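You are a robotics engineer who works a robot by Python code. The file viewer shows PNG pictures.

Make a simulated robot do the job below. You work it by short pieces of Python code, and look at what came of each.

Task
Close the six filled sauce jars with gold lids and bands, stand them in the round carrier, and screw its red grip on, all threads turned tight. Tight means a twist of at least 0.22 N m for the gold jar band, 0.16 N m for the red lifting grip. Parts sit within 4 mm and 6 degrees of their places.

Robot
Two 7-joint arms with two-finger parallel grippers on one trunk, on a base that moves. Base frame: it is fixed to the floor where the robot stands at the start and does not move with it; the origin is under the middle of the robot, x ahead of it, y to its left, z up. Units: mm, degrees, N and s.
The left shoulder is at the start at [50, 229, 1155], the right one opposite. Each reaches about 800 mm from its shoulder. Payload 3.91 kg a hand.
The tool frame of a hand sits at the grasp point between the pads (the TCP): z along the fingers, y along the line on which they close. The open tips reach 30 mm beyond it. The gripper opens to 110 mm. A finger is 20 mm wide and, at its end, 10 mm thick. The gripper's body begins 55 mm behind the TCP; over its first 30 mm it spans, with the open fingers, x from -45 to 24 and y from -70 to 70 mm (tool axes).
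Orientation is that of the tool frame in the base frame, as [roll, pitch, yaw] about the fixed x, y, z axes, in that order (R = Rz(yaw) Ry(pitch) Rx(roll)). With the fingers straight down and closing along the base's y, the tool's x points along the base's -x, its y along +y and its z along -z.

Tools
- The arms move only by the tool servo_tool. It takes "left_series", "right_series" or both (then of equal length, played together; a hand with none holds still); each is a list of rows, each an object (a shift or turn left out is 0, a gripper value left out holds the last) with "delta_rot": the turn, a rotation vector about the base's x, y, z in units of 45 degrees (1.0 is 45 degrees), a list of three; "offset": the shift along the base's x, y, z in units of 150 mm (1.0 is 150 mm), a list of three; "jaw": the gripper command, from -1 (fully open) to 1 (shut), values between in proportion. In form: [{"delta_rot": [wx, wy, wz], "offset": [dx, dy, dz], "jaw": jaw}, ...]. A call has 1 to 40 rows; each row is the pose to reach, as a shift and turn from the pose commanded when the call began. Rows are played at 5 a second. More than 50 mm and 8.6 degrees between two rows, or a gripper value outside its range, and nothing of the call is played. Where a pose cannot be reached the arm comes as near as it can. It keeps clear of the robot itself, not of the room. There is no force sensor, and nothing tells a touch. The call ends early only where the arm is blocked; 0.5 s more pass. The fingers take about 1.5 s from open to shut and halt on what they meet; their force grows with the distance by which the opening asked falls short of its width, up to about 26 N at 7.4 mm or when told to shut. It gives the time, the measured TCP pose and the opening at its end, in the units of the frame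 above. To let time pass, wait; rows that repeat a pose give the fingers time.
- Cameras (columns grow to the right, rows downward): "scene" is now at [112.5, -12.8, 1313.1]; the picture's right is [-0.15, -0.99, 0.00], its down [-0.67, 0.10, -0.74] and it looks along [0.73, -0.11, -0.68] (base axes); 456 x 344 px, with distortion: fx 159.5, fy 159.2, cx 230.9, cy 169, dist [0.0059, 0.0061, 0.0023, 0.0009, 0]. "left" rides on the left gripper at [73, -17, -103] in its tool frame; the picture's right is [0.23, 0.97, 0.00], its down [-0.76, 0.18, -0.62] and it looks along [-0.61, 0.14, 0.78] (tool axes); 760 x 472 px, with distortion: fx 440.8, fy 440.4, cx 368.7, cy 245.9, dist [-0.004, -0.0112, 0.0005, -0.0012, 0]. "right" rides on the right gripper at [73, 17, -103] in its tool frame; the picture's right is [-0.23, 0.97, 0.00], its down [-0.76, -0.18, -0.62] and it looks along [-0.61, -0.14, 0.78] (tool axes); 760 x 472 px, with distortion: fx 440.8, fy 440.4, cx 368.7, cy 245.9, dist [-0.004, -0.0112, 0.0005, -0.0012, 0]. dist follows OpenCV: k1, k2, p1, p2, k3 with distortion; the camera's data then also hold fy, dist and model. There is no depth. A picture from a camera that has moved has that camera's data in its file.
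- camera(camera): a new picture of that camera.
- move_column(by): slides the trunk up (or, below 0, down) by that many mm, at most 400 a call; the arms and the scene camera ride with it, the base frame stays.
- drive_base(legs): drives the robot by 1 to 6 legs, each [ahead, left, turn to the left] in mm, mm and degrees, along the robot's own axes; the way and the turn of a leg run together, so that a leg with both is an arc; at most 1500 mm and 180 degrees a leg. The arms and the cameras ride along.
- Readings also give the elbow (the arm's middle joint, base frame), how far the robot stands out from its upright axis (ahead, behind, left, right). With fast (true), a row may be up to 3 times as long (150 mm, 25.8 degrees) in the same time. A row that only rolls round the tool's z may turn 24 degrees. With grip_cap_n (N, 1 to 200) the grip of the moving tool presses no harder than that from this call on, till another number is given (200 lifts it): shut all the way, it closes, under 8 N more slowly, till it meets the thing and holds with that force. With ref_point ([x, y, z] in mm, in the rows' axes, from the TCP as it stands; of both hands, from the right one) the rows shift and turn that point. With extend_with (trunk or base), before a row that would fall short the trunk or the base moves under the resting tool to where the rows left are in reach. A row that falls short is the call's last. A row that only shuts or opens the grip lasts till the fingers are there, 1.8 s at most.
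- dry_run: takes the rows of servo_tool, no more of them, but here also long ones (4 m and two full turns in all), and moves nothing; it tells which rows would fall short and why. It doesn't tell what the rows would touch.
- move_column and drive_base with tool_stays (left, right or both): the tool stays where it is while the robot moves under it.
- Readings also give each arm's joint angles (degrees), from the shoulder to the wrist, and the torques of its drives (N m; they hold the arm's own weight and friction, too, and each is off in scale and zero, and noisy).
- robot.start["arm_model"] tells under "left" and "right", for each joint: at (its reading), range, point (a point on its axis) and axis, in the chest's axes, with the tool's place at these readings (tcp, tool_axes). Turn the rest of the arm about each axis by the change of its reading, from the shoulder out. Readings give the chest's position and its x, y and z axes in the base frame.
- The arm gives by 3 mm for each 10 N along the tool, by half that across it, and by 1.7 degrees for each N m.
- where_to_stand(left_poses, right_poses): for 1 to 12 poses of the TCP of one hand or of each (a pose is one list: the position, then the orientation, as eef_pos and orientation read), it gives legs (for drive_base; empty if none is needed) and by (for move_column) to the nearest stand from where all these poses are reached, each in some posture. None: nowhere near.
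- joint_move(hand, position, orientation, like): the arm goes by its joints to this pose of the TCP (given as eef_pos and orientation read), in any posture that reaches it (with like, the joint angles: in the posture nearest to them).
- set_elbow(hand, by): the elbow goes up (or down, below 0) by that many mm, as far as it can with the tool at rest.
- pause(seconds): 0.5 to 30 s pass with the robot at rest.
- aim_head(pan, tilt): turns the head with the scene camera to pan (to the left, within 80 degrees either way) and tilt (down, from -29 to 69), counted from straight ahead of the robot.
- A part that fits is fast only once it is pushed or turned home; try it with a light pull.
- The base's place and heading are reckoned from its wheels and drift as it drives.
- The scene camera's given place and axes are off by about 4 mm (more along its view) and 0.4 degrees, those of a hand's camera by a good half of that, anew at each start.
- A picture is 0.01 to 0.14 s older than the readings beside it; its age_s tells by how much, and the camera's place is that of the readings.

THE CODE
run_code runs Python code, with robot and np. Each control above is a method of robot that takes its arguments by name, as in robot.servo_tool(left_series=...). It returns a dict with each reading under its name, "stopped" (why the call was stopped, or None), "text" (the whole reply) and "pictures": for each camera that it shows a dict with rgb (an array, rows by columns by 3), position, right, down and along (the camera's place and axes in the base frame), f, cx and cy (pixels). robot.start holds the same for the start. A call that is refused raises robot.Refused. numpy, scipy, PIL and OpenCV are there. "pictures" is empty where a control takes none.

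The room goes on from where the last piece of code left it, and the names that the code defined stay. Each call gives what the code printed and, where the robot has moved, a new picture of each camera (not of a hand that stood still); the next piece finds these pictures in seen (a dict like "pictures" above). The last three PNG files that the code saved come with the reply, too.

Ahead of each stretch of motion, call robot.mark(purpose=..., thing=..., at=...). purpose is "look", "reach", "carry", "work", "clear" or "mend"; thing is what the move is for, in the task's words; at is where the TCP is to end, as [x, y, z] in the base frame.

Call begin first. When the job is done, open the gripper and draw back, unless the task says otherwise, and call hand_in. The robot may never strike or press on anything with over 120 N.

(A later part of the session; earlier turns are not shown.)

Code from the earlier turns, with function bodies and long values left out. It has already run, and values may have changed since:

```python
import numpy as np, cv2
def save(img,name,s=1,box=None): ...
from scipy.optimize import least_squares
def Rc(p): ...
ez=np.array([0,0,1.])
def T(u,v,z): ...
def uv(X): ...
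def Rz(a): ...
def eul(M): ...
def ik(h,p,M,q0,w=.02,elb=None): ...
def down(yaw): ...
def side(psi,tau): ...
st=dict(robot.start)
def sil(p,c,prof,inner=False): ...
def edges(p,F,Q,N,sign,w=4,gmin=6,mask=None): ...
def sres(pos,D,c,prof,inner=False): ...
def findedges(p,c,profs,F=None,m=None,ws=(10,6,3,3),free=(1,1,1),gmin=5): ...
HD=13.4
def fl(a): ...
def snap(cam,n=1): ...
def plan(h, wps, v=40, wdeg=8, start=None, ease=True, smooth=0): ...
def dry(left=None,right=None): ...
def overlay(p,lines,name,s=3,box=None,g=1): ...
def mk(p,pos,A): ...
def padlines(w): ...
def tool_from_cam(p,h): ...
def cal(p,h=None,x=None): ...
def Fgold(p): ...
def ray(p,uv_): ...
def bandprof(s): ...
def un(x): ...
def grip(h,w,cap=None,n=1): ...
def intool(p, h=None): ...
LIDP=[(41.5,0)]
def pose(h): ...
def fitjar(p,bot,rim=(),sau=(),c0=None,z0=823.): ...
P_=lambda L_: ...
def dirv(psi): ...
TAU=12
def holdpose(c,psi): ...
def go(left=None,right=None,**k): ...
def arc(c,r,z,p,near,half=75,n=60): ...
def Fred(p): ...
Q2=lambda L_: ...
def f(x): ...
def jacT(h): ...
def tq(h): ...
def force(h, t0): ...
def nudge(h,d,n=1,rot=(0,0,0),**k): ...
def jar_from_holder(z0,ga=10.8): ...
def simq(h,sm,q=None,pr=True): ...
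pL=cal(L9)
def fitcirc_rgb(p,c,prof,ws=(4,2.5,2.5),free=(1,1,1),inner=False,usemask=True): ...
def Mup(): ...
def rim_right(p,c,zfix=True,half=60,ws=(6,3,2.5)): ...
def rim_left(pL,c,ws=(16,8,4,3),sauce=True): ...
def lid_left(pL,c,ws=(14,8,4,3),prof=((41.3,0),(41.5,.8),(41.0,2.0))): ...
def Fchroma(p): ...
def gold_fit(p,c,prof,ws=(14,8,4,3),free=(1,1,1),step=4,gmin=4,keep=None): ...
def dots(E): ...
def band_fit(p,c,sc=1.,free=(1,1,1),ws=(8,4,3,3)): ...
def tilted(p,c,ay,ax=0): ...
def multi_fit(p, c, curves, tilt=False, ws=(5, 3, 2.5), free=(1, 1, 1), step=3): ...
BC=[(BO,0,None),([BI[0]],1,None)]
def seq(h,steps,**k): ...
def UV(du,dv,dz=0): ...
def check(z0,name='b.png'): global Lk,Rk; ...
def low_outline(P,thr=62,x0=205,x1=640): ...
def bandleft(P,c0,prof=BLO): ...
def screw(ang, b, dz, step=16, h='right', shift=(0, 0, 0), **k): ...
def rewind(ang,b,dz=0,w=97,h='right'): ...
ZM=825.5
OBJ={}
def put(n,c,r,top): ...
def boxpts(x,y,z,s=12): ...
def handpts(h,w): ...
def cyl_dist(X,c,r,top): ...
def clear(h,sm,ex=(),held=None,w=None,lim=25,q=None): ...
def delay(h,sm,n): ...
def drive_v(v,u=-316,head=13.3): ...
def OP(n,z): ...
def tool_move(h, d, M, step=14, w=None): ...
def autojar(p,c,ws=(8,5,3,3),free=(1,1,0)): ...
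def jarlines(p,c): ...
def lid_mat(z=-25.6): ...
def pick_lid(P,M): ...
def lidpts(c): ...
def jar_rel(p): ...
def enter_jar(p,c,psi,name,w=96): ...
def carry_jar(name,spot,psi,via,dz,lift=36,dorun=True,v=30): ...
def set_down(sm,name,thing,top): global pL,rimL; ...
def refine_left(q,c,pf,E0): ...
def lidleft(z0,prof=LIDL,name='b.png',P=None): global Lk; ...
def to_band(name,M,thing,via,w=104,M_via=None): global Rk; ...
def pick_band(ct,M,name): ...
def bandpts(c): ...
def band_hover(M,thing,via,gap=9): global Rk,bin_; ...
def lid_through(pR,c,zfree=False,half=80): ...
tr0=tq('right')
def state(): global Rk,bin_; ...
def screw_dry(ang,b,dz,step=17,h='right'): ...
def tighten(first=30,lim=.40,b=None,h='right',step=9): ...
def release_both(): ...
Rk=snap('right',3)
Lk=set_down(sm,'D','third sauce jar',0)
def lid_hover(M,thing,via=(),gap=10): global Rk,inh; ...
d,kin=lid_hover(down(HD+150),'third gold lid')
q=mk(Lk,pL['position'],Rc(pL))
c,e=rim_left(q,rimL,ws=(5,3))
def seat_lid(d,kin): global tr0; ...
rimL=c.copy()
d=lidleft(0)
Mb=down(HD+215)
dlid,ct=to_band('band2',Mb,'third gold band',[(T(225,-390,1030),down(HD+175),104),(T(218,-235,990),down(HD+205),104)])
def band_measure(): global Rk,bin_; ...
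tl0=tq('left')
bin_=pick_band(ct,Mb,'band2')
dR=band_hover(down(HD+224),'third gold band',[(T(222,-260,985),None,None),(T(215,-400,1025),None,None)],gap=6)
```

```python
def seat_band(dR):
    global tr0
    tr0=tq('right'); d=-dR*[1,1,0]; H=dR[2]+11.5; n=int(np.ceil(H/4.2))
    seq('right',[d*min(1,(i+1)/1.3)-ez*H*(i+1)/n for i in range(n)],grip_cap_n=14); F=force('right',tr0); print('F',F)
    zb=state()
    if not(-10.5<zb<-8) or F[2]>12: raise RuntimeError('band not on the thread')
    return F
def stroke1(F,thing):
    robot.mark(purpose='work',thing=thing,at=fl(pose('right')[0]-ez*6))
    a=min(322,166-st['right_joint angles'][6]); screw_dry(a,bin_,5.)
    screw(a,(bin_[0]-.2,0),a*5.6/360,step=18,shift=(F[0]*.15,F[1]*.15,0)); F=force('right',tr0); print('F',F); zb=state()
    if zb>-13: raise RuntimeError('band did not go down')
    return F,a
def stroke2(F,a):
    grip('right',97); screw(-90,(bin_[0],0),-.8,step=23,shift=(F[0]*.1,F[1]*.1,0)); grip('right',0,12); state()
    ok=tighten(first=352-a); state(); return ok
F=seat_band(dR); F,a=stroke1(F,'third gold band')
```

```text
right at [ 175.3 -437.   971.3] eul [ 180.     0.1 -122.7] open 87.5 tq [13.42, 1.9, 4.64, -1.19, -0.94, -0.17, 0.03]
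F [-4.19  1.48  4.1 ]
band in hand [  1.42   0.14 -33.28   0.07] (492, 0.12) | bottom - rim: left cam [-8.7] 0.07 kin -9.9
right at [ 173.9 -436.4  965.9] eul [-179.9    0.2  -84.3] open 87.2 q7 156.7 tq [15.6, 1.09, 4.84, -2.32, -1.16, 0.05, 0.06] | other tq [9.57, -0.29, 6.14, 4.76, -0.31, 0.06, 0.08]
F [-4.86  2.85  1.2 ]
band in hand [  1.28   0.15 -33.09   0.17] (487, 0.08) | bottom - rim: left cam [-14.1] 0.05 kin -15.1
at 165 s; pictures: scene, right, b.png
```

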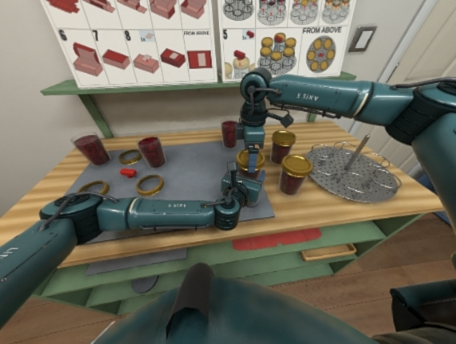

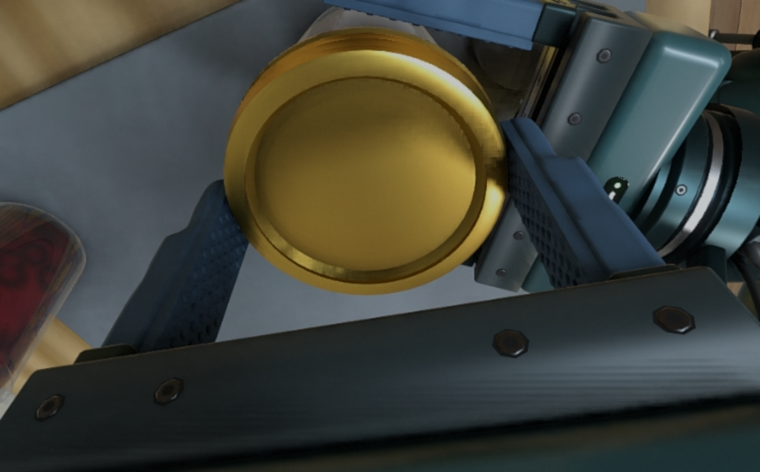

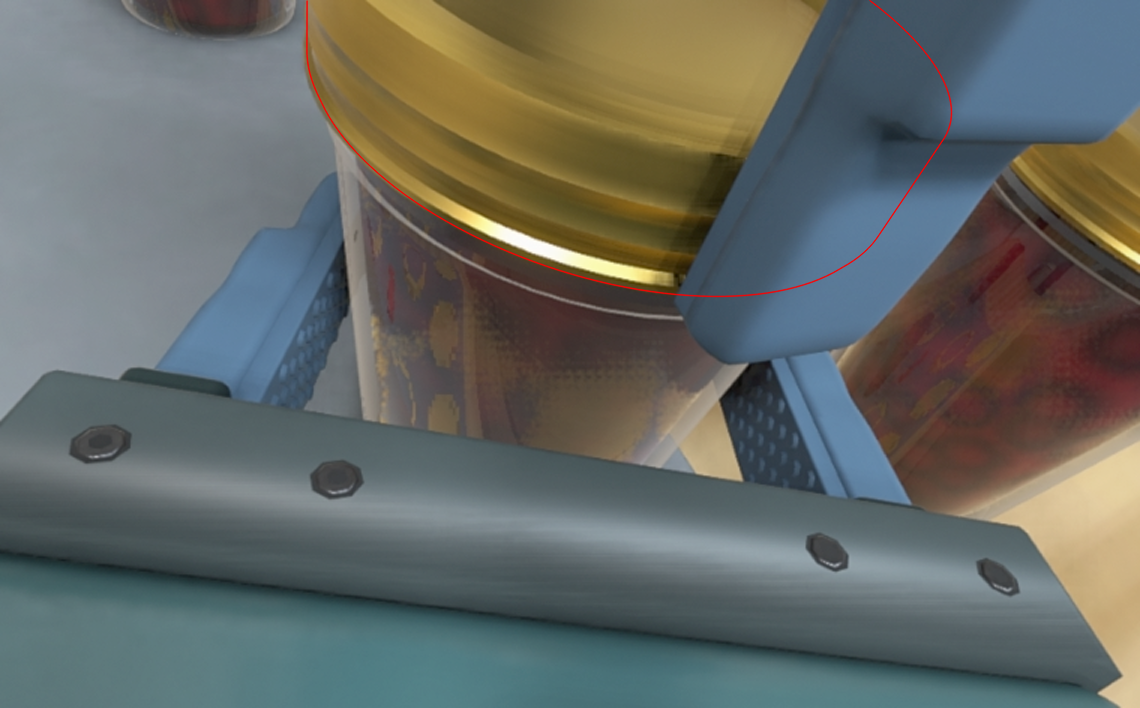

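```python
def stroke2(F,a):
    grip('right',98); screw(-90,(bin_[0],0),-.8,step=23,shift=(F[0]*.25,F[1]*.25,0)); grip('right',0,12); state()
    ok=tighten(first=353-a,lim=.38,step=8); state(); return ok
print(stroke2(F,a))
```

```text
right opening 98.3 tq [15.06, 0.66, 5.56, -0.57, -0.1, -0.06, 0.01]
right at [ 172.7 -438.2  965. ] eul [-179.7   -0.1    5.6] open 98.3 q7 67.0 tq [15.5, -0.17, 5.97, -0.92, 0.05, 0.1, 0.0] | other tq [9.03, -0.33, 5.64, 4.52, -0.26, 0.09, 0.0]
right opening 87.8 tq [15.51, -0.86, 5.88, -0.12, 0.16, -0.5, 0.03]
band in hand [ -0.55   0.18 -33.18   0.16] (471, 0.1) | bottom - rim: left cam [-14.4] 0.07 kin -15.4
right at [ 172.5 -437.8  965.1] eul [-179.8   -0.1  -25.1] open 87.3 q7 97.8 tq [14.53, -0.23, 5.54, -0.61, 0.22, -0.66, 0.31] | other tq [10.11, -0.76, 5.78, 4.88, -0.15, 0.19, -0.02]
right at [ 172.7 -437.7  964.8] eul [-179.8   -0.2  -33. ] open 86.8 q7 105.8 tq [14.52, -0.15, 4.96, -0.54, 0.23, -0.14, 0.38] | other tq [9.78, -0.6, 6.03, 4.53, 0.0, -0.01, -0.04]
right at [ 171.4 -437.7  964.8] eul [-179.9    0.   -40.6] open 87.6 q7 113.3 tq [14.94, 1.07, 5.89, -1.48, -0.34, -0.5, 0.62] | other tq [9.41, -0.59, 5.68, 3.99, -0.07, -0.23, 0.11]
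tight after 47 more: 0.62
band in hand [  0.94   0.2  -32.42  -0.05] (510, 0.08) | bottom - rim: left cam [-14.9] 0.07 kin -15.5
True
at 170 s; pictures: scene, right, b.png
```

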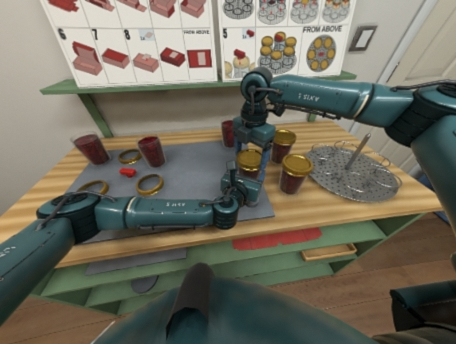

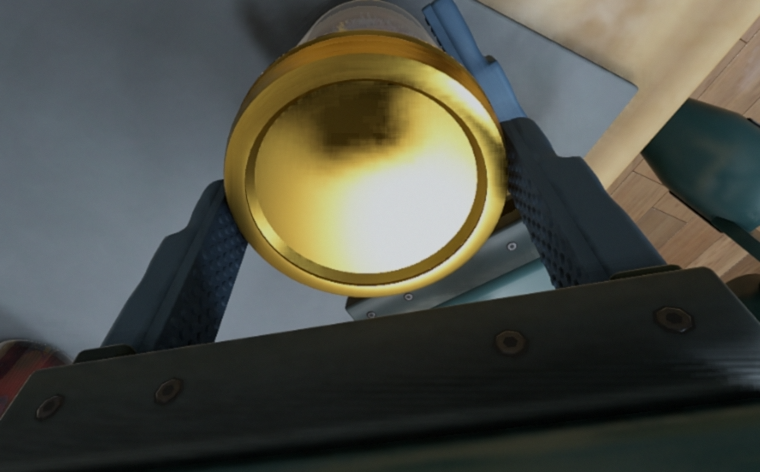

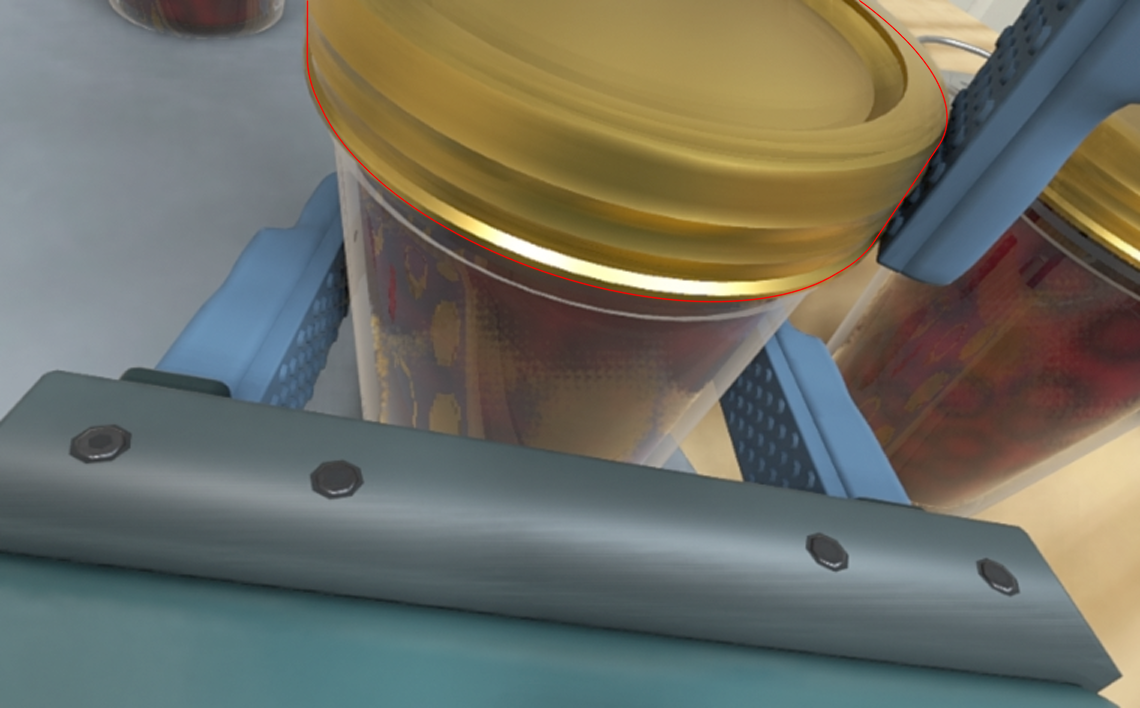

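```python
def reach_ok(h,p,M,ur,vr,sk,zc,q0):
    A=Rz(HD+sk); c=T(ur,vr,zc); q,e=ik(h,A.T@(p-c),A.T@M,np.array(q0,float),w=.002); return e,q
qR0=[90,0,-90,70,-90,90,0]; qL0=[70,10,-90,50,-10,-10,-90]
print(uv(OP('E',0)))
for zc in (1090,):
  for sk in (-10,-5,0,5,10):
    for vr in (-320,-290,-260,-230,-200):
        e1,q1=reach_ok('right',OP('lid2',874),down(HD+60),-314,vr,sk,zc,qR0)
        e3,q3=reach_ok('right',OP('band1',860),down(HD+60),-314,vr,sk,zc,qR0)
        e2=min((reach_ok('left',OP('E',ZM+65)-14*dirv(ps),side(HD+ps,TAU),-314,vr,sk,zc,qL0)[0],ps) for ps in (-25,-32))
        print(sk,vr,'lid %.0f q2 %.0f | band %.0f q2 %.0f | E %.0f psi %d'%(e1,q1[1],e3,q3[1],*e2))
```

```text
[ 433.82 -416.7     0.  ]
-10 -320 lid 72 q2 -20 | band 108 q2 -20 | E 0 psi -32
-10 -290 lid 51 q2 -20 | band 88 q2 -20 | E 0 psi -32
-10 -260 lid 30 q2 -20 | band 70 q2 -20 | E 0 psi -32
-10 -230 lid 9 q2 -20 | band 52 q2 -20 | E 0 psi -32
-10 -200 lid 0 q2 -17 | band 35 q2 -20 | E 0 psi -32
-5 -320 lid 51 q2 -20 | band 85 q2 -20 | E 0 psi -32
-5 -290 lid 29 q2 -20 | band 66 q2 -20 | E 0 psi -25
-5 -260 lid 8 q2 -20 | band 48 q2 -20 | E 0 psi -25
-5 -230 lid 0 q2 -16 | band 30 q2 -20 | E 3 psi -32
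-5 -200 lid 0 q2 -10 | band 13 q2 -20 | E 19 psi -32
0 -320 lid 28 q2 -20 | band 63 q2 -20 | E 0 psi -25
0 -290 lid 7 q2 -20 | band 44 q2 -20 | E 0 psi -25
0 -260 lid 0 q2 -16 | band 26 q2 -20 | E 9 psi -32
0 -230 lid 0 q2 -10 | band 9 q2 -20 | E 25 psi -32
0 -200 lid 0 q2 -4 | band 0 q2 -16 | E 42 psi -32
5 -320 lid 6 q2 -20 | band 42 q2 -20 | E 2 psi -25
5 -290 lid 0 q2 -15 | band 23 q2 -20 | E 16 psi -32
5 -260 lid 0 q2 -9 | band 6 q2 -20 | E 32 psi -32
5 -230 lid 0 q2 -3 | band 0 q2 -14 | E 49 psi -32
5 -200 lid 0 q2 3 | band 0 q2 -6 | E 67 psi -32
10 -320 lid 0 q2 -15 | band 21 q2 -20 | E 25 psi -32
10 -290 lid 0 q2 -8 | band 4 q2 -20 | E 40 psi -32
10 -260 lid 0 q2 -2 | band 0 q2 -12 | E 57 psi -32
10 -230 lid 0 q2 4 | band 0 q2 -4 | E 75 psi -32
10 -200 lid 0 q2 9 | band 0 q2 3 | E 94 psi -32
at 170 s; pictures: none, as the robot has not moved
```

```python
print(OBJ)
state()
```

```text
save (img, name, s=1, box=None)
least_squares (fun, x0, jac='2-point', bounds=(-inf, inf), method='trf', ftol=1e-08, xtol=1e-08, gtol=1e-08, x_scale=None, loss='linear', f_scale=1.0, diff_step=None, tr_solver=None, tr_options=None, jac_sparsity=None, max_nfev=None, verbose=0, args=(), kwargs=None, callback=None, workers=None)
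KD (p)
Rc (p)
ray (p, uv_)
proj (p, X)
onz (p, uv, z)
tri (obs)
s5 (x, y)
T (u, v, z)
uv (X)
s3 (x, y)
rectify (p, z, c, half=70, s=6, ax=None)
goldmask (img)
circ (xy)
outline (p, seed, thr=0.06)
rv (v)
Rz (a)
eul (M)
mat (e)
fk (h, q)
ik (h, p, M, q0, w=0.02, elb=None)
down (yaw)
side (psi, tau)
rel (u, v, z, vr, ur=-315, sk=0, zc=1100)
upd (r)
show (keys=('left_eef_pos', 'left_orientation', 'left_opening', 'left_joint angles', 'left_joint torques', 'left_elbow', 'right_eef_pos', 'right_orientation', 'right_opening', 'right_joint angles', 'right_joint torques', 'right_elbow', 'robot x, y, heading', 'chest position', 'clock'))
leg_to (P, head)
cpts (c, r, z, n=None)
resample (poly, step=2.0)
sil (p, c, prof, inner=False)
samp (F, X)
Fgold (p)
selfmask (p)
edges (p, F, Q, N, sign, w=4, gmin=6, mask=None)
sres (pos, D, c, prof, inner=False)
dense (prof, n=6)
bandprof (s)
findedges (p, c, profs, F=None, m=None, ws=(10, 6, 3, 3), free=(1, 1, 1), gmin=5)
px (x, y, s, box)
unpack (x)
f (x)
gam (img, g=0.6)
chest ()
toch (p, M)
ikw (h, p, M, q0, **k)
fkw (h, q)
jpath (h, q1, n=8)
fl (a)
snap (cam, n=1)
pose (h)
jaw_of (w)
plan (h, wps, v=40, wdeg=8, start=None, ease=True, smooth=0)
rows_of (h, sm, start=None)
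both (left, right)
dry (left=None, right=None)
run (left=None, right=None, **k)
toolcam (p)
overlay (p, lines, name, s=3, box=None, g=1)
pads (t, w=55)
withpose (p, rd, h)
nominal (h)
mk (p, pos, A)
tcam (p, h, x)
rgbedges (p, Q, N, w)
padlines (w)
padfit (h, pics, x, ws=(5, 3, 2, 2))
padlines2 (w, hw, zt)
padobs (h, pics, x, g=(9.8, 30, 0))
padres (h, x, g)
tool_from_cam (p, h)
cal (p, h=None, x=None)
_ray (p, uv)
un (x)
grip (h, w, cap=None, n=1)
intool (p, h=None)
fitjar (p, bot, rim=(), sau=(), c0=None, z0=823.0)
P_ (L_)
dirv (psi)
holdpose (c, psi)
go (left=None, right=None, **k)
arc (c, r, z, p, near, half=75, n=60)
Fred (p)
autojar (p, c, ws=(8, 5, 3, 3), free=(1, 1, 0))
Q2 (L_)
jacT (h)
tq (h)
force (h, t0)
nudge (h, d, n=1, rot=(0, 0, 0), **k)
jar_from_holder (z0, ga=10.8)
simq (h, sm, q=None, pr=True)
fitcirc_rgb (p, c, prof, ws=(4, 2.5, 2.5), free=(1, 1, 1), inner=False, usemask=True)
Mup ()
rim_right (p, c, zfix=True, half=60, ws=(6, 3, 2.5))
rim_left (pL, c, ws=(16, 8, 4, 3), sauce=True)
lid_left (pL, c, ws=(14, 8, 4, 3), prof=((41.3, 0), (41.5, 0.8), (41.0, 2.0)))
Fchroma (p)
gold_fit (p, c, prof, ws=(14, 8, 4, 3), free=(1, 1, 1), step=4, gmin=4, keep=None)
dots (E)
band_fit (p, c, sc=1.0, free=(1, 1, 1), ws=(8, 4, 3, 3))
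tilted (p, c, ay, ax=0)
multi_fit (p, c, curves, tilt=False, ws=(5, 3, 2.5), free=(1, 1, 1), step=3)
seq (h, steps, **k)
UV (du, dv, dz=0)
bandleft (P, c0, prof=array([[43.9 ,  0.  ],
       [44.15,  0.65],
       [44.4 ,  1.3 ],
       [44.  ,  8.65],
       [43.6 , 16.  ]]))
check (z0, name='b.png')
low_outline (P, thr=62, x0=205, x1=640)
screw (ang, b, dz, step=16, h='right', shift=(0, 0, 0), **k)
rewind (ang, b, dz=0, w=97, h='right')
put (n, c, r, top)
boxpts (x, y, z, s=12)
handpts (h, w)
cyl_dist (X, c, r, top)
clear (h, sm, ex=(), held=None, w=None, lim=25, q=None)
delay (h, sm, n)
drive_v (v, u=-316, head=13.3)
OP (n, z)
tool_move (h, d, M, step=14, w=None)
pick_lid (P, M)
jarlines (p, c)
lid_mat (z=-25.6)
lidpts (c)
jar_rel (p)
enter_jar (p, c, psi, name, w=96)
carry_jar (name, spot, psi, via, dz, lift=36, dorun=True, v=30)
set_down (sm, name, thing, top)
lid_hover (M, thing, via=(), gap=10)
lidleft (z0, prof=[(41.4, 0), (41.4, 1.5), (40, 2.6)], name='b.png', P=None)
refine_left (q, c, pf, E0)
to_band (name, M, thing, via, w=104, M_via=None)
pick_band (ct, M, name)
bandpts (c)
band_hover (M, thing, via, gap=9)
band_measure ()
lid_through (pR, c, zfree=False, half=80)
state ()
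screw_dry (ang, b, dz, step=17, h='right')
tighten (first=30, lim=0.4, b=None, h='right', step=9)
seat_lid (d, kin)
seat_band (dR)
stroke1 (F, thing)
stroke2 (F, a)
reach_ok (h, p, M, ur, vr, sk, zc, q0)
{'peg0': [array([510.  , 254.11]), 23, 846], 'lid0': [array([510.  , 254.11]), 42, 850], 'peg1': [array([534.75, 145.9 ]), 23, 846], 'lid1': [array([534.75, 145.9 ]), 42, 850], 'peg2': [array([558.52,  37.46]), 23, 846], 'lid2': [array([558.52,  37.46]), 42, 850], 'peg3': [array([585.69, -72.24]), 23, 846], 'peg4': [array([ 612.68, -185.56]), 23, 846], 'peg5': [array([ 632.96, -292.27]), 23, 846], 'band1': [array([678.18,  65.96]), 45, 845], 'bandA': [array([634.42, 253.94]), 45, 845], 'bandB': [array([833.95, 225.61]), 45, 845], 'B': [array([802.9 ,  92.59]), 44, 948], 'C': [array([ 709.6, -424.1]), 45, 942], 'D': [array([ 717.53, -281.08]), 45, np.float64(952.7248937366871)], 'E': [array([ 962.17, -199.14]), 44, 948], 'A': [array([802.96, 338.29]), 44, 948], 'F': [array([ 869.37, -408.65]), 45, 942], 'grip': [array([715.41, 164.27]), 32, 865], 'post': [array([ 819.  , -663.25]), 9, 983], 'carrier': [array([ 819.  , -663.25]), 160, 862]}
band in hand [  0.93   0.2  -32.42  -0.04] (509, 0.08) | bottom - rim: left cam [-14.9] 0.07 kin -15.6
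at 170 s; pictures: b.png
```

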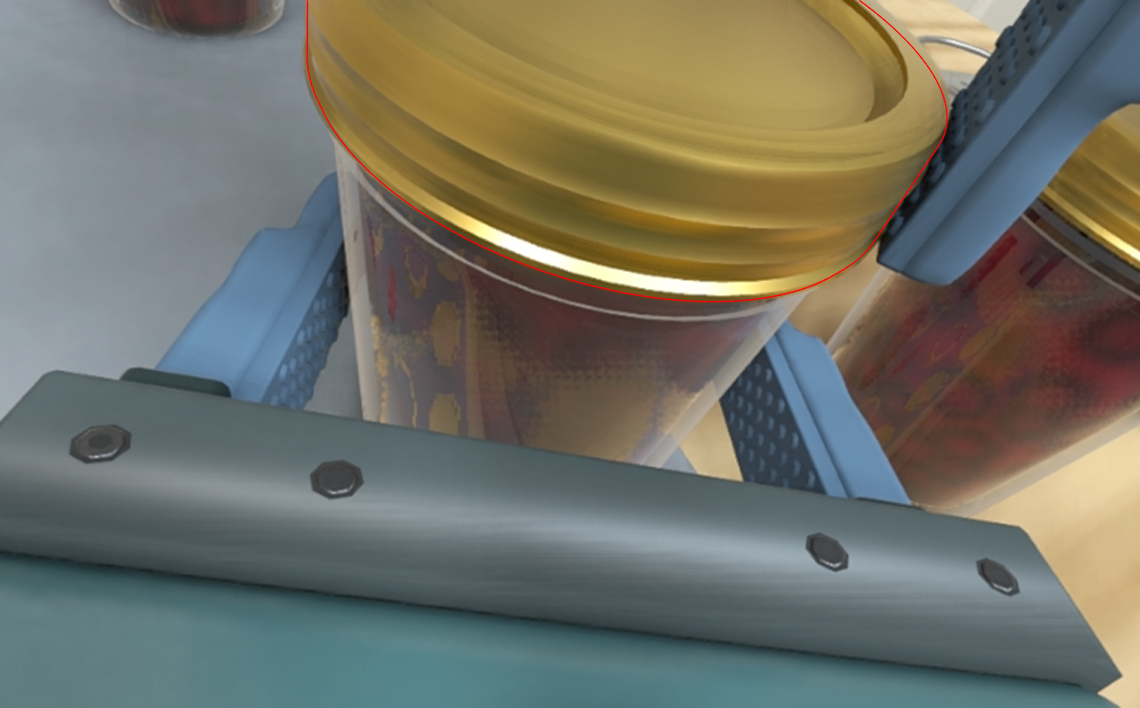

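```python
robot.mark(purpose='clear',thing='closed sauce jar',at=fl(pose('right')[0]+ez*45))
c=release_both(); put('D',c,45,c[2]+19)
print(uv(pose('left')[0]),uv(pose('right')[0]),eul(pose('right')[1]),st['right_joint angles'],st['left_joint angles'],st['robot x, y, heading'])
S=snap('scene',3); save(S['rgb'],'a.png',3)
```

```text
102.4 99.7
closed jar at [ 171.48 -438.03  933.49] (575, 0.24)
[ 165.51 -434.67  887.22] [ 172.92 -437.58  964.71] [-179.86   -0.03  -41.53] [98.5, 32.5, -90.6, 91.4, -82.8, 93.7, 114.1] [66.9, 9.8, -98.3, 102.2, -14.8, -64.3, -88.4] [205.2, -269.6, 13.4]
at 171 s; pictures: scene, right, left, a.png
```

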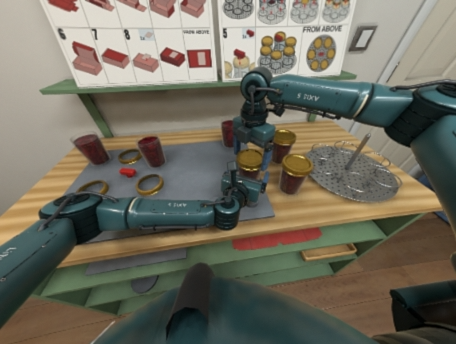

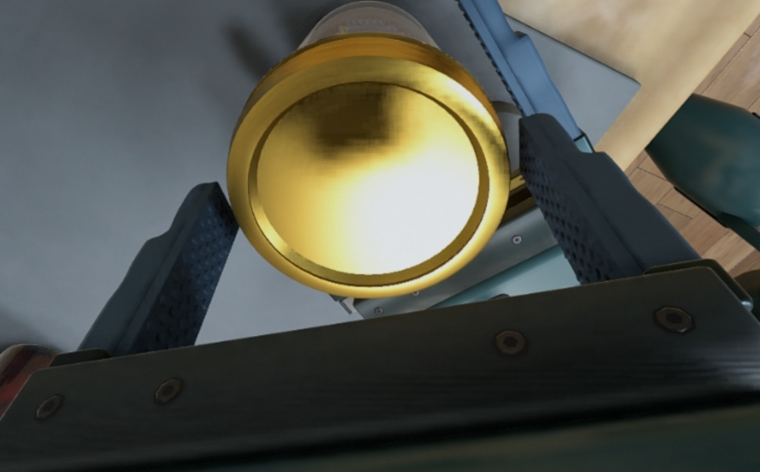

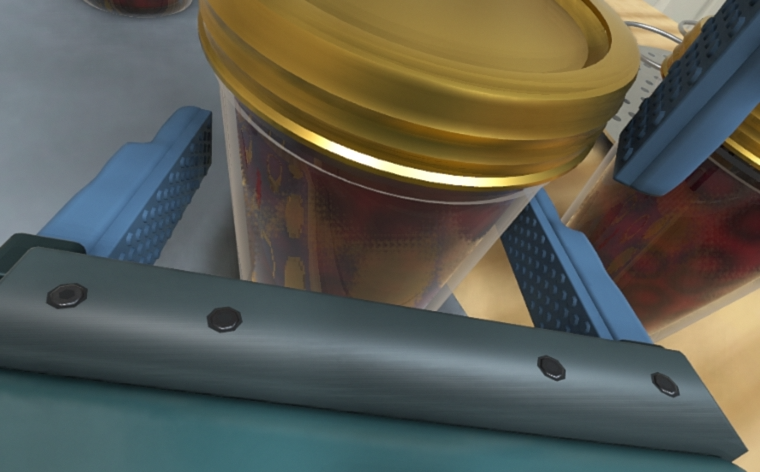

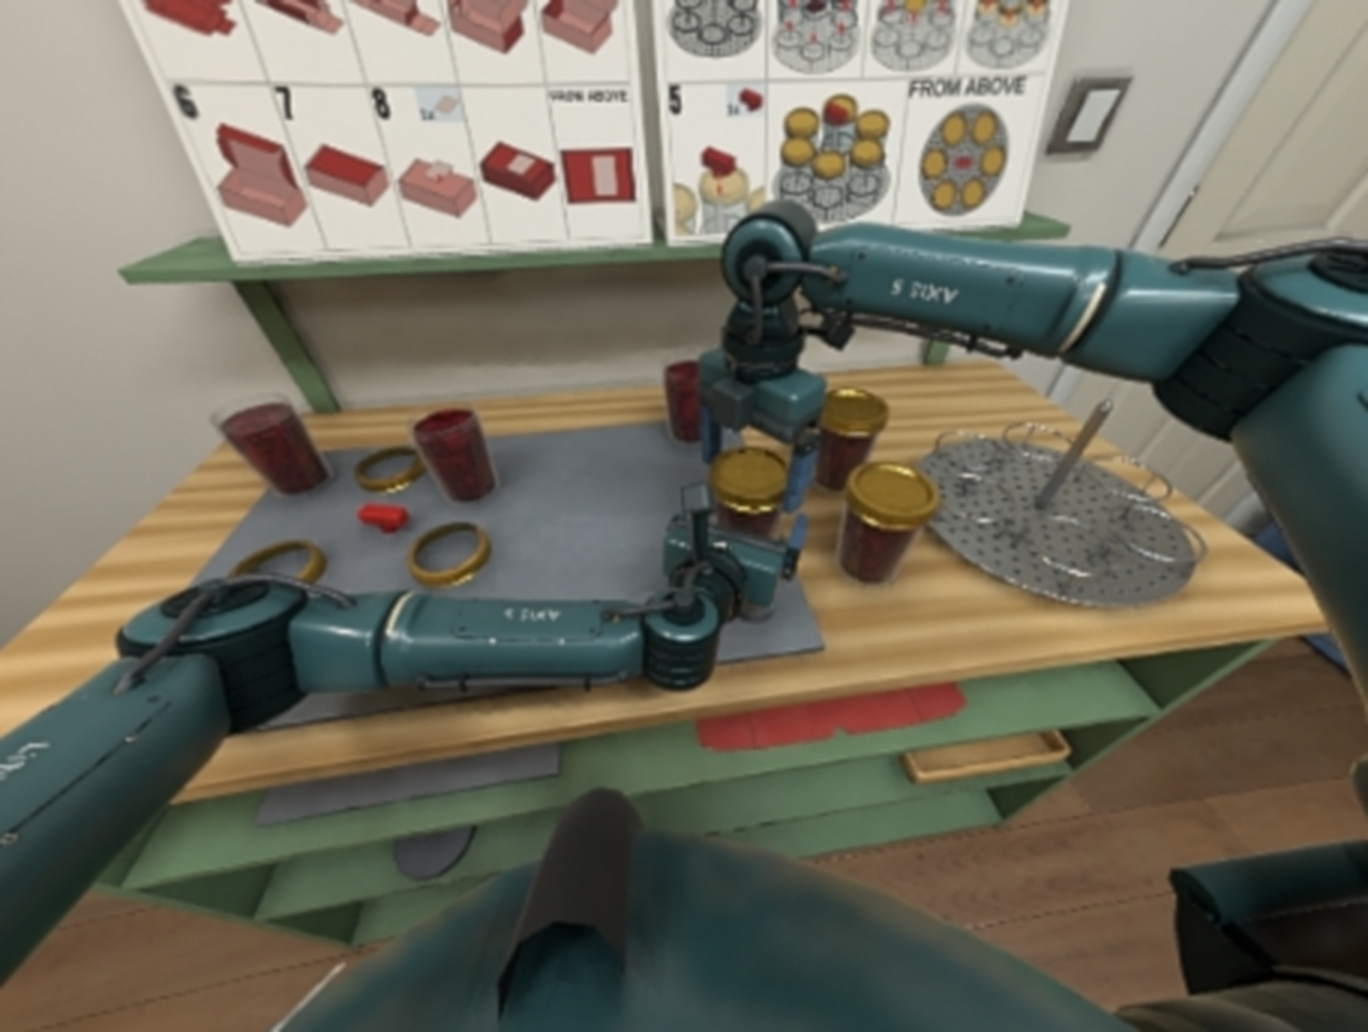

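```python
def pre(P,M,u,v,head):
    # the pose now that the drive to (u, v, head) turns into (P, M)
    x,y,h=st['robot x, y, heading']; A=Rz(h-head); return np.array([x,y,0])+A@(P-T(u,v,0)),A@M
B4=(-315,-238,8.3)
psi=-30; pl,Ml=pose('left'); pr,Mr=pose('right')
pk,Mpk=pre(T(175,97,990),side(HD-8,TAU),*B4)
ld=OP('lid2',848.4); Mk=down(HD+55); pg,Mg=pre(ld+ez*70,Mk,*B4)
print(uv(pk),uv(pg))
smL=plan('left',[(pl-70*dirv(psi)+ez*28,None,102,24),(T(110,-290,985),side(HD-20,TAU),102,40),(pk,Mpk,96,42)],smooth=1)
smR=plan('right',[(pr+ez*48,None,100,20),(T(150,-330,1015),down(HD-10),102,36),(T(115,-200,980),down(HD+45),102,36),(pg,Mg,102,30)],smooth=1,wdeg=8)
print(len(smL),len(smR)); clear('left',smL); clear('right',smR)
smR2=delay('right',smR,3)
for i in range(max(len(smL),len(smR2))):
    a=smL[min(i,len(smL)-1)][0]; b=smR2[min(i,len(smR2)-1)][0]; print(i,uv(a).round(),uv(b).round(),round(np.linalg.norm(a-b)))
dry(smL,smR2);
```

```text
[139.41  67.42 990.  ] [  77.62 -128.85  918.4 ]
17 20
sim end [  -8.   38.   24.  134.   38.  -52. -169.] max err 22.6 elb [-285.  120.  852.]
left clearance {'peg4': (20.3, 'hand', 0), 'peg5': (13.2, 'hand', 0), 'D': (5.8, 'hand', 0)}
sim end [ 93. -17. -90.  66. -87.  90.  23.] max err 0.0 elb [  24. -425. 1105.]
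right clearance {'D': (3.5, 'hand', 0)}
0 [ 157. -430.  891.] [ 173. -438.  965.] 76
1 [ 142. -421.  898.] [ 173. -438.  965.] 75
2 [ 124. -410.  907.] [ 173. -438.  965.] 81
3 [ 111. -394.  919.] [ 173. -438.  974.] 94
4 [ 106. -367.  936.] [ 173. -438.  989.] 111
5 [ 108. -335.  956.] [ 172. -434. 1005.] 128
6 [ 110. -302.  974.] [ 170. -422. 1013.] 140
7 [ 112. -265.  984.] [ 166. -403. 1013.] 151
8 [ 115. -225.  986.] [ 162. -384. 1014.] 168
9 [ 119. -185.  986.] [ 158. -365. 1014.] 187
10 [ 122. -144.  987.] [ 153. -346. 1015.] 206
11 [ 125. -104.  988.] [ 149. -328. 1013.] 226
12 [129. -64. 988.] [ 144. -309. 1009.] 247
13 [132. -23. 989.] [ 139. -290. 1004.] 267
14 [135.  17. 989.] [ 134. -272.  999.] 289
15 [138.  49. 990.] [ 129. -253.  994.] 302
16 [139.  67. 990.] [ 124. -234.  989.] 302
17 [139.  67. 990.] [ 119. -215.  984.] 284
18 [139.  67. 990.] [ 112. -196.  974.] 265
19 [139.  67. 990.] [ 102. -176.  959.] 248
20 [139.  67. 990.] [  91. -155.  941.] 233
21 [139.  67. 990.] [  83. -138.  927.] 223
22 [139.  67. 990.] [  78. -129.  918.] 218
left hand would fall short: row 11, 12, 13, 14 (row 11: joint 4 at its end (1 is at the shoulder); short by 39.0 mm and 2.0 degrees; another posture of the arm reaches the last pose; with extend_with the robot looks for a place from which the rows are in reach)
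at 171 s; pictures: scene
```

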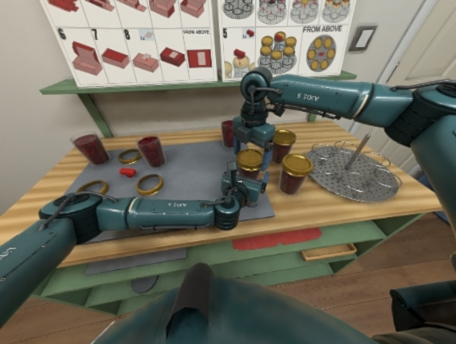

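```python
pk=T(182,60,990)
smL=plan('left',[(pl-70*dirv(psi)+ez*28,None,102,24),(T(140,-290,985),side(HD-20,TAU),102,40),(T(182,-170,995),side(HD-12,TAU),100,44),(pk,side(HD-4,TAU),96,44)],smooth=1)
smR=plan('right',[(pr+ez*48,None,100,18),(T(150,-330,1015),down(HD+5),102,40),(T(115,-200,980),down(HD+50),102,38),(pg,Mg,102,30)],smooth=1,wdeg=8.3)
smR2=delay('right',smR,4); clear('left',smL); clear('right',smR)
print([round(np.linalg.norm(smL[min(i,len(smL)-1)][0]-smR2[min(i,len(smR2)-1)][0])) for i in range(len(smR2))])
robot.mark(purpose='reach',thing='gold lid',at=fl(ld+ez*25))
go(smL,smR2)
drive_v(B4[1],u=B4[0],head=B4[2]); print(uv(pose('right')[0]),uv(pose('left')[0]))
Rk=snap('right',3); p=cal(Rk); r=findedges(p,ld,[(LIDP,0)]); print(uv(r[0]),r[1])
overlay(p,[(sil(p,r[0],LIDP),(255,0,0))],'b.png',1.5,None,.8)
```

```text
, -0.5 , -0.86],
       [-0.1 , -0.5 , -0.86],
       [-0.11, -0.5 , -0.86],
       [-0.11, -0.5 , -0.86],
       [-0.11, -0.5 , -0.86],
       [-0.12, -0.5 , -0.86],
       [-0.12, -0.5 , -0.85],
       [-0.13, -0.51, -0.85],
       [-0.13, -0.51, -0.85],
       [-0.13, -0.51, -0.85],
       [-0.14, -0.51, -0.85],
       [-0.14, -0.51, -0.85],
       [-0.15, -0.51, -0.85],
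       [-0.15, -0.51, -0.85],
       [-0.15, -0.51, -0.85],
       [-0.16, -0.51, -0.84],
       [-0.16, -0.51, -0.84],
       [-0.17, -0.51, -0.84],
       [-0.17, -0.51, -0.84],
       [-0.17, -0.51, -0.84],
       [-0.18, -0.51, -0.84],
       [-0.18, -0.51, -0.84],
       [-0.19, -0.51, -0.84],
       [-0.19, -0.51, -0.84],
       [-0.2 , -0.51, -0.84],
       [-0.2 , -0.51, -0.84],
       [-0.2 , -0.51, -0.83],
       [-0.21, -0.51, -0.83],
       [-0.21, -0.51, -0.83],
       [-0.22, -0.51, -0.83],
       [-0.22, -0.51, -0.83],
       [-0.23, -0.51, -0.83],
       [-0.23, -0.51, -0.83],
       [-0.24, -0.51, -0.83],
       [-0.24, -0.51, -0.83],
       [-0.24, -0.5 , -0.83],
       [-0.25, -0.5 , -0.83],
       [-0.25, -0.5 , -0.83],
       [-0.26, -0.5 , -0.83],
       [-0.26, -0.5 , -0.83],
       [-0.27, -0.5 , -0.83],
       [-0.27, -0.5 , -0.83],
       [-0.27, -0.49, -0.83],
       [-0.28, -0.49, -0.83],
       [-0.28, -0.49, -0.83],
       [-0.29, -0.49, -0.82],
       [-0.29, -0.49, -0.82],
       [-0.29, -0.48, -0.82],
       [-0.3 , -0.48, -0.82],
       [-0.3 , -0.48, -0.82],
       [-0.31, -0.48, -0.82],
       [-0.31, -0.47, -0.82],
       [-0.31, -0.47, -0.82],
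       [-0.32, -0.47, -0.82],
       [-0.32, -0.47, -0.82],
       [-0.32, -0.46, -0.82],
       [-0.33, -0.46, -0.82],
       [-0.33, -0.46, -0.82],
       [-0.33, -0.46, -0.83],
       [-0.34, -0.45, -0.83],
       [-0.34, -0.45, -0.83],
       [-0.34, -0.45, -0.83],
       [-0.35, -0.44, -0.83],
       [-0.35, -0.44, -0.83],
       [-0.35, -0.44, -0.83],
       [-0.36, -0.43, -0.83],
       [-0.36, -0.43, -0.83],
       [-0.36, -0.43, -0.83],
       [-0.37, -0.42, -0.83],
       [-0.37, -0.42, -0.83],
       [-0.37, -0.42, -0.83],
       [-0.37, -0.41, -0.83],
       [-0.38, -0.41, -0.83],
       [-0.38, -0.41, -0.83],
       [-0.38, -0.4 , -0.83],
       [-0.38, -0.4 , -0.83],
       [-0.39, -0.39, -0.83],
       [-0.39, -0.39, -0.83],
       [-0.39, -0.39, -0.84],
       [-0.39, -0.38, -0.84],
       [-0.4 , -0.38, -0.84],
       [-0.4 , -0.37, -0.84],
       [-0.4 , -0.37, -0.84],
       [-0.4 , -0.37, -0.84],
       [-0.4 , -0.36, -0.84],
       [-0.4 , -0.36, -0.84],
       [-0.41, -0.36, -0.84],
       [-0.41, -0.35, -0.84],
       [-0.41, -0.35, -0.84],
       [-0.41, -0.34, -0.85],
       [-0.41, -0.34, -0.85],
       [-0.41, -0.33, -0.85],
       [-0.41, -0.33, -0.85],
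       [-0.41, -0.33, -0.85],
       [-0.41, -0.32, -0.85],
       [-0.41, -0.32, -0.85],
       [-0.42, -0.31, -0.85],
       [-0.42, -0.31, -0.85],
       [-0.42, -0.31, -0.86],
       [-0.42, -0.3 , -0.86],
       [-0.42, -0.3 , -0.86],
       [-0.42, -0.29, -0.86],
       [-0.42, -0.29, -0.86],
       [-0.42, -0.29, -0.86],
       [-0.42, -0.28, -0.86],
       [-0.42, -0.28, -0.87],
       [-0.42, -0.27, -0.87],
       [-0.42, -0.27, -0.87],
       [-0.42, -0.27, -0.87],
       [-0.42, -0.26, -0.87],
       [-0.41, -0.26, -0.87],
       [-0.41, -0.25, -0.87],
       [-0.41, -0.25, -0.88],
       [-0.41, -0.25, -0.88],
       [-0.41, -0.24, -0.88],
       [-0.41, -0.24, -0.88],
       [-0.41, -0.24, -0.88],
       [-0.41, -0.23, -0.88],
       [-0.41, -0.23, -0.88],
       [-0.4 , -0.22, -0.89],
       [-0.4 , -0.22, -0.89],
       [-0.4 , -0.22, -0.89],
       [-0.4 , -0.21, -0.89],
       [-0.4 , -0.21, -0.89],
       [-0.4 , -0.21, -0.89],
       [-0.39, -0.2 , -0.9 ],
       [-0.39, -0.2 , -0.9 ],
       [-0.39, -0.2 , -0.9 ],
       [-0.39, -0.19, -0.9 ],
       [-0.39, -0.19, -0.9 ],
       [-0.38, -0.19, -0.9 ],
       [-0.38, -0.19, -0.91],
       [-0.38, -0.18, -0.91],
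       [-0.38, -0.18, -0.91],
       [-0.37, -0.18, -0.91],
       [-0.37, -0.17, -0.91],
       [-0.37, -0.17, -0.91],
       [-0.37, -0.17, -0.91],
       [-0.36, -0.17, -0.92],
       [-0.36, -0.16, -0.92],
       [-0.36, -0.16, -0.92],
       [-0.36, -0.16, -0.92],
       [-0.35, -0.16, -0.92],
       [-0.35, -0.15, -0.92],
       [-0.35, -0.15, -0.93],
       [-0.34, -0.15, -0.93],
       [-0.34, -0.15, -0.93],
       [-0.34, -0.15, -0.93],
       [-0.33, -0.14, -0.93],
       [-0.33, -0.14, -0.93],
       [-0.33, -0.14, -0.93],
       [-0.32, -0.14, -0.94],
       [-0.32, -0.14, -0.94],
       [-0.32, -0.13, -0.94],
       [-0.31, -0.13, -0.94],
       [-0.31, -0.13, -0.94],
       [-0.31, -0.13, -0.94],
       [-0.3 , -0.13, -0.94],
       [-0.3 , -0.13, -0.95],
       [-0.3 , -0.13, -0.95],
       [-0.29, -0.13, -0.95],
       [-0.29, -0.13, -0.95],
       [-0.28, -0.12, -0.95],
       [-0.28, -0.12, -0.95],
       [-0.28, -0.12, -0.95],
       [-0.27, -0.12, -0.95],
       [-0.27, -0.12, -0.96],
       [-0.27, -0.12, -0.96],
       [-0.26, -0.12, -0.96],
       [-0.26, -0.12, -0.96],
       [-0.25, -0.12, -0.96],
       [-0.25, -0.12, -0.96],
       [-0.25, -0.12, -0.96],
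       [-0.24, -0.12, -0.96],
       [-0.24, -0.12, -0.96],
       [-0.23, -0.12, -0.96],
       [-0.23, -0.12, -0.97],
       [-0.23, -0.12, -0.97],
       [-0.22, -0.12, -0.97],
       [-0.22, -0.12, -0.97],
       [-0.21, -0.12, -0.97],
       [-0.21, -0.12, -0.97],
       [-0.21, -0.12, -0.97],
       [-0.2 , -0.13, -0.97],
       [-0.2 , -0.13, -0.97],
       [-0.19, -0.13, -0.97],
       [-0.19, -0.13, -0.97],
       [-0.19, -0.13, -0.97],
       [-0.18, -0.13, -0.97],
       [-0.18, -0.13, -0.98],
       [-0.18, -0.13, -0.98],
       [-0.17, -0.13, -0.98],
       [-0.17, -0.13, -0.98],
       [-0.16, -0.13, -0.98],
       [-0.16, -0.14, -0.98],
       [-0.16, -0.14, -0.98],
       [-0.15, -0.14, -0.98],
       [-0.15, -0.14, -0.98],
       [-0.15, -0.14, -0.98],
       [-0.14, -0.14, -0.98],
       [-0.14, -0.15, -0.98],
       [-0.13, -0.15, -0.98],
       [-0.13, -0.15, -0.98],
       [-0.13, -0.15, -0.98],
       [-0.12, -0.15, -0.98],
       [-0.12, -0.16, -0.98],
       [-0.12, -0.16, -0.98],
       [-0.11, -0.16, -0.98],
       [-0.11, -0.16, -0.98],
       [-0.11, -0.16, -0.98],
       [-0.1 , -0.17, -0.98],
       [-0.1 , -0.17, -0.98],
       [-0.1 , -0.17, -0.98],
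       [-0.09, -0.17, -0.98],
       [-0.09, -0.18, -0.98],
       [-0.09, -0.18, -0.98],
       [-0.08, -0.18, -0.98],
       [-0.08, -0.18, -0.98],
       [-0.08, -0.19, -0.98],
       [-0.07, -0.19, -0.98],
       [-0.07, -0.19, -0.98],
       [-0.07, -0.19, -0.98],
       [-0.07, -0.2 , -0.98],
       [-0.06, -0.2 , -0.98],
       [-0.06, -0.2 , -0.98],
       [-0.06, -0.21, -0.98],
       [-0.05, -0.21, -0.98],
       [-0.05, -0.21, -0.98],
       [-0.05, -0.21, -0.98],
       [-0.05, -0.22, -0.97],
       [-0.05, -0.22, -0.97],
       [-0.04, -0.22, -0.97],
       [-0.04, -0.23, -0.97],
       [-0.04, -0.23, -0.97],
       [-0.04, -0.23, -0.97],
       [-0.03, -0.24, -0.97],
       [-0.03, -0.24, -0.97],
       [-0.03, -0.24, -0.97],
       [-0.03, -0.25, -0.97],
       [-0.03, -0.25, -0.97],
       [-0.02, -0.25, -0.97],
       [-0.02, -0.26, -0.97],
       [-0.02, -0.26, -0.97],
       [-0.02, -0.26, -0.96],
       [-0.02, -0.27, -0.96],
       [-0.02, -0.27, -0.96],
       [-0.01, -0.28, -0.96],
       [-0.01, -0.28, -0.96],
       [-0.01, -0.28, -0.96],
       [-0.01, -0.29, -0.96],
       [-0.01, -0.29, -0.96],
       [-0.01, -0.29, -0.96],
       [-0.01, -0.3 , -0.95],
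       [-0.  , -0.3 , -0.95],
       [-0.  , -0.3 , -0.95],
       [-0.  , -0.31, -0.95],
       [-0.  , -0.31, -0.95],
       [-0.  , -0.32, -0.95],
       [-0.  , -0.32, -0.95],
       [-0.  , -0.32, -0.95],
       [-0.  , -0.33, -0.94],
       [ 0.  , -0.33, -0.94],
       [ 0.  , -0.34, -0.94],
       [ 0.  , -0.34, -0.94],
       [ 0.  , -0.34, -0.94],
       [ 0.  , -0.35, -0.94],
       [ 0.  , -0.35, -0.94]])]
at 178 s; pictures: scene, right, left, b.png
```

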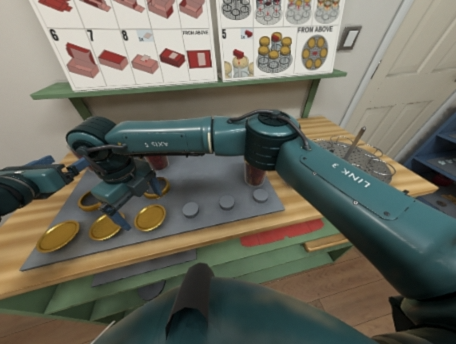

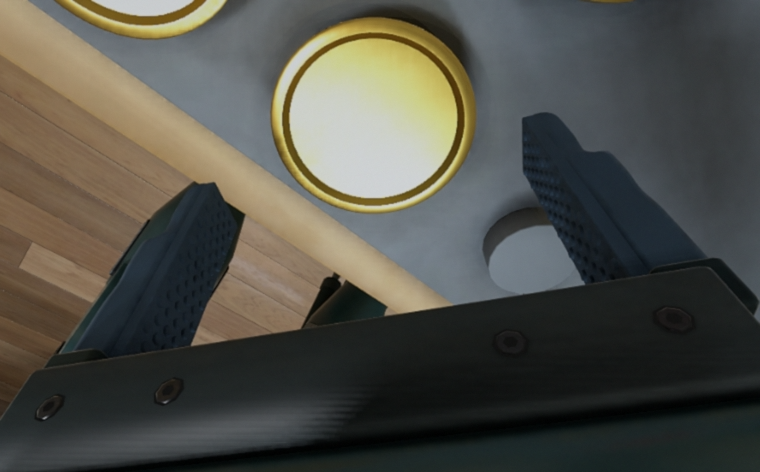

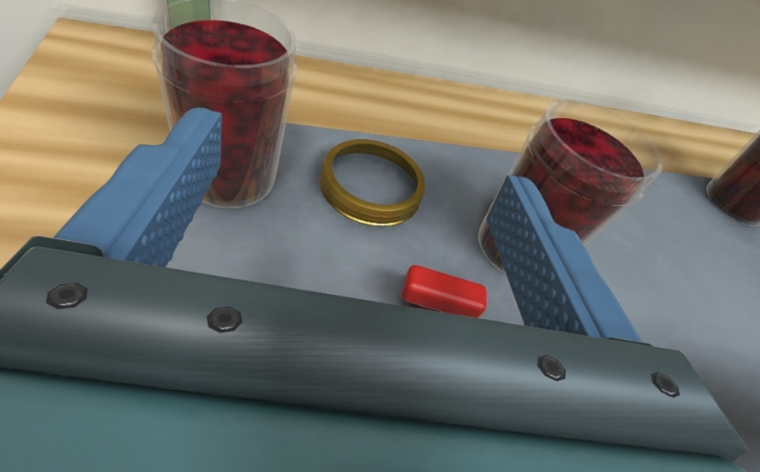

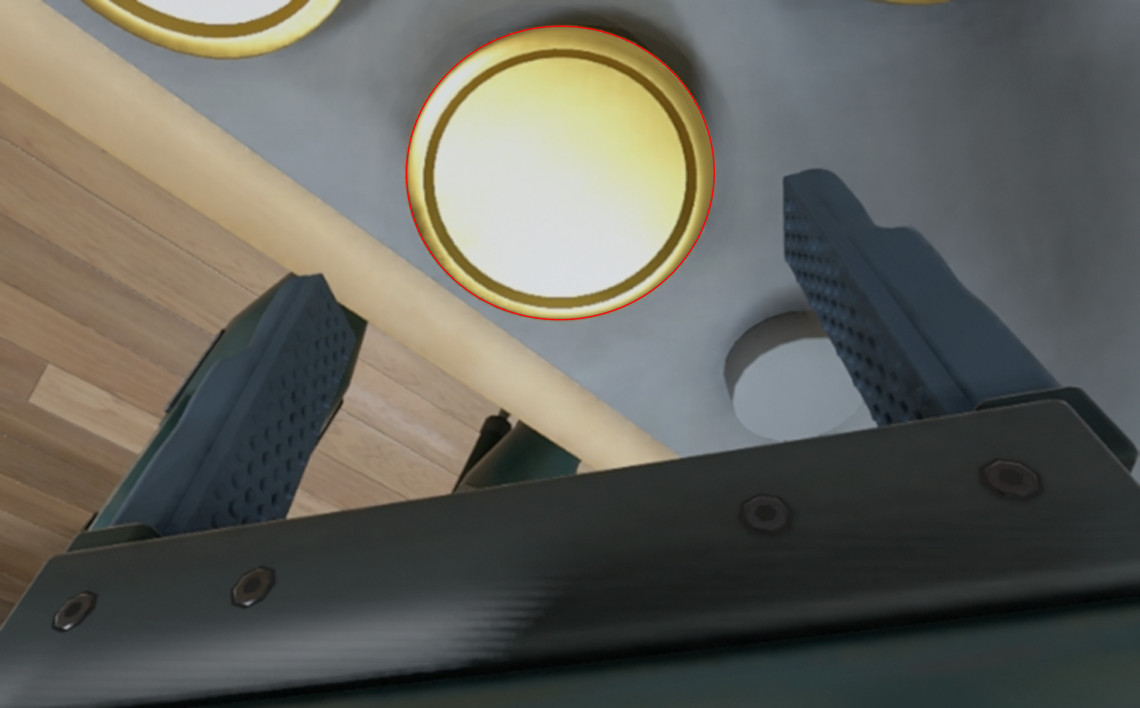

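```python
print(uv(r[0]),uv(pose('right')[0]),st['robot x, y, heading'],st['right_joint angles'])
PL4=snap('left',4)
inh=pick_lid(Rk,Mk); OBJ.pop('lid2'); print(inh)
```

```text
[ 95.29 -93.   848.15] [ 94.73 -91.02 917.71] [196.2, -191.7, 8.6] [92.4, -17.5, -90.2, 65.9, -87.4, 90.0, 23.4]
lid in tool [ -1.39  -2.06 -69.87]
right at [ 96.8 -93.5 875.4] err [1.3 0.1 2.1] [ 0.1  0.1 -0. ] open 102.0 q [88.3, -17.1, -93.9, 65.8, -90.0, 86.1, 23.1] tq [13.53, -0.28, 5.04, -0.28, 0.0, 0.03, -0.05] elb [  16. -382. 1081.]
lid in tool [ -0.65   1.38 -26.55] 376 0.06
right opening 82.2 tq [13.77, 0.19, 5.11, -0.03, -0.02, 0.01, 0.01]
lid in tool [ -0.58   0.02 -26.45] 377 0.05
[ -0.58   0.02 -26.45]
at 181 s; pictures: scene, right
```

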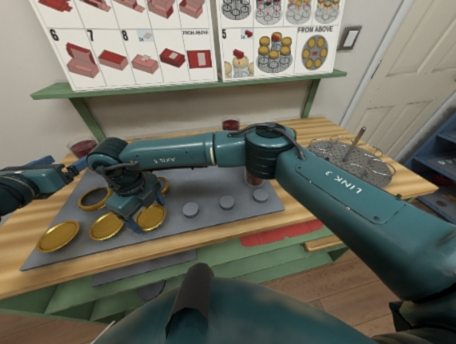

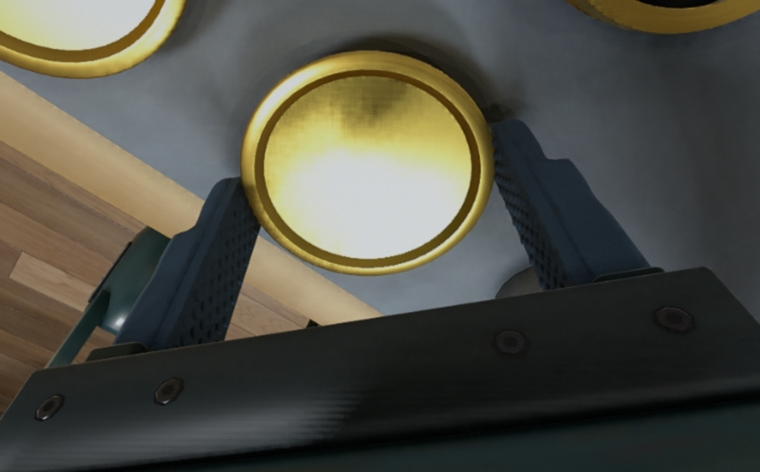

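```python
print(uv(pose('left')[0]),st['left_joint angles'])
pr,Mr=pose('right')
smR=plan('right',[(pr+ez*8,None,None,5),(pr+ez*38,None,None,16),(T(110,-220,985),down(HD+85),None,40),(T(135,-360,1040),down(HD+115),None,40),(T(150,-485,1045),down(HD+135),None,40)],smooth=1)
clear('right',smR,held=lidpts(inh)); print(len(smR))
for psi in (-25,-30,-35):
    pG,MG=holdpose(OP('E',ZM-1),psi)
    smL=plan('left',[(T(215,-90,1000),side(HD-15,TAU),96,42),(T(265,-270,965),side(HD+psi,TAU),96,42),(pG-80*dirv(psi)+ez*42,MG,96,32)],smooth=1)
    ext=plan('left',[(pG-42*dirv(psi)+ez*6,MG,94,22),(pG+2*dirv(psi),MG,94,15)],start=smL[-1][:2])
    print(psi,len(smL)); clear('left',smL+ext,ex=('E',)); dry(delay('left',smL+ext,8),smR)
```

```text
[218.89  86.18 990.71] [71.4, 90.3, -85.0, 126.0, -3.2, -31.7, -87.9]
sim end [ 99.  41. -77.  91. -82. 108. -88.] max err 0.0 elb [ -59. -678. 1138.]
right clearance {'peg2': (3.3, 'held', 0), 'bench': (21.9, 'hand', 0)}
16
-25 15
sim end [ 73. -20. -90.  13. -17. -14. -79.] max err 8.6 elb [  17. -159. 1010.]
left clearance {}
left hand would fall short: row 30 (row 30: joint 2 at its end (1 is at the shoulder); short by 8.0 mm and 0.0 degrees; the last pose is in reach with the trunk moved by -50.0 mm; with extend_with the robot looks for a place from which the rows are in reach)
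-30 15
sim end [ 73. -20. -90.  11. -30.  -7. -67.] max err 6.8 elb [  17. -159. 1010.]
left clearance {}
left hand would fall short: row 30 (row 30: joint 2 at its end (1 is at the shoulder); short by 6.0 mm and 0.0 degrees; the last pose is in reach with the trunk moved by -50.0 mm; with extend_with the robot looks for a place from which the rows are in reach)
-35 15
sim end [  72.  -20.  -72.    8.   23.    2. -139.] max err 7.1 elb [  18. -158. 1011.]
left clearance {}
left hand would fall short: row 30 (row 30: the arm is stretched; short by 7.0 mm and 0.0 degrees; the last pose is in reach with the trunk moved by -50.0 mm; with extend_with the robot looks for a place from which the rows are in reach)
at 181 s; pictures: scene
```

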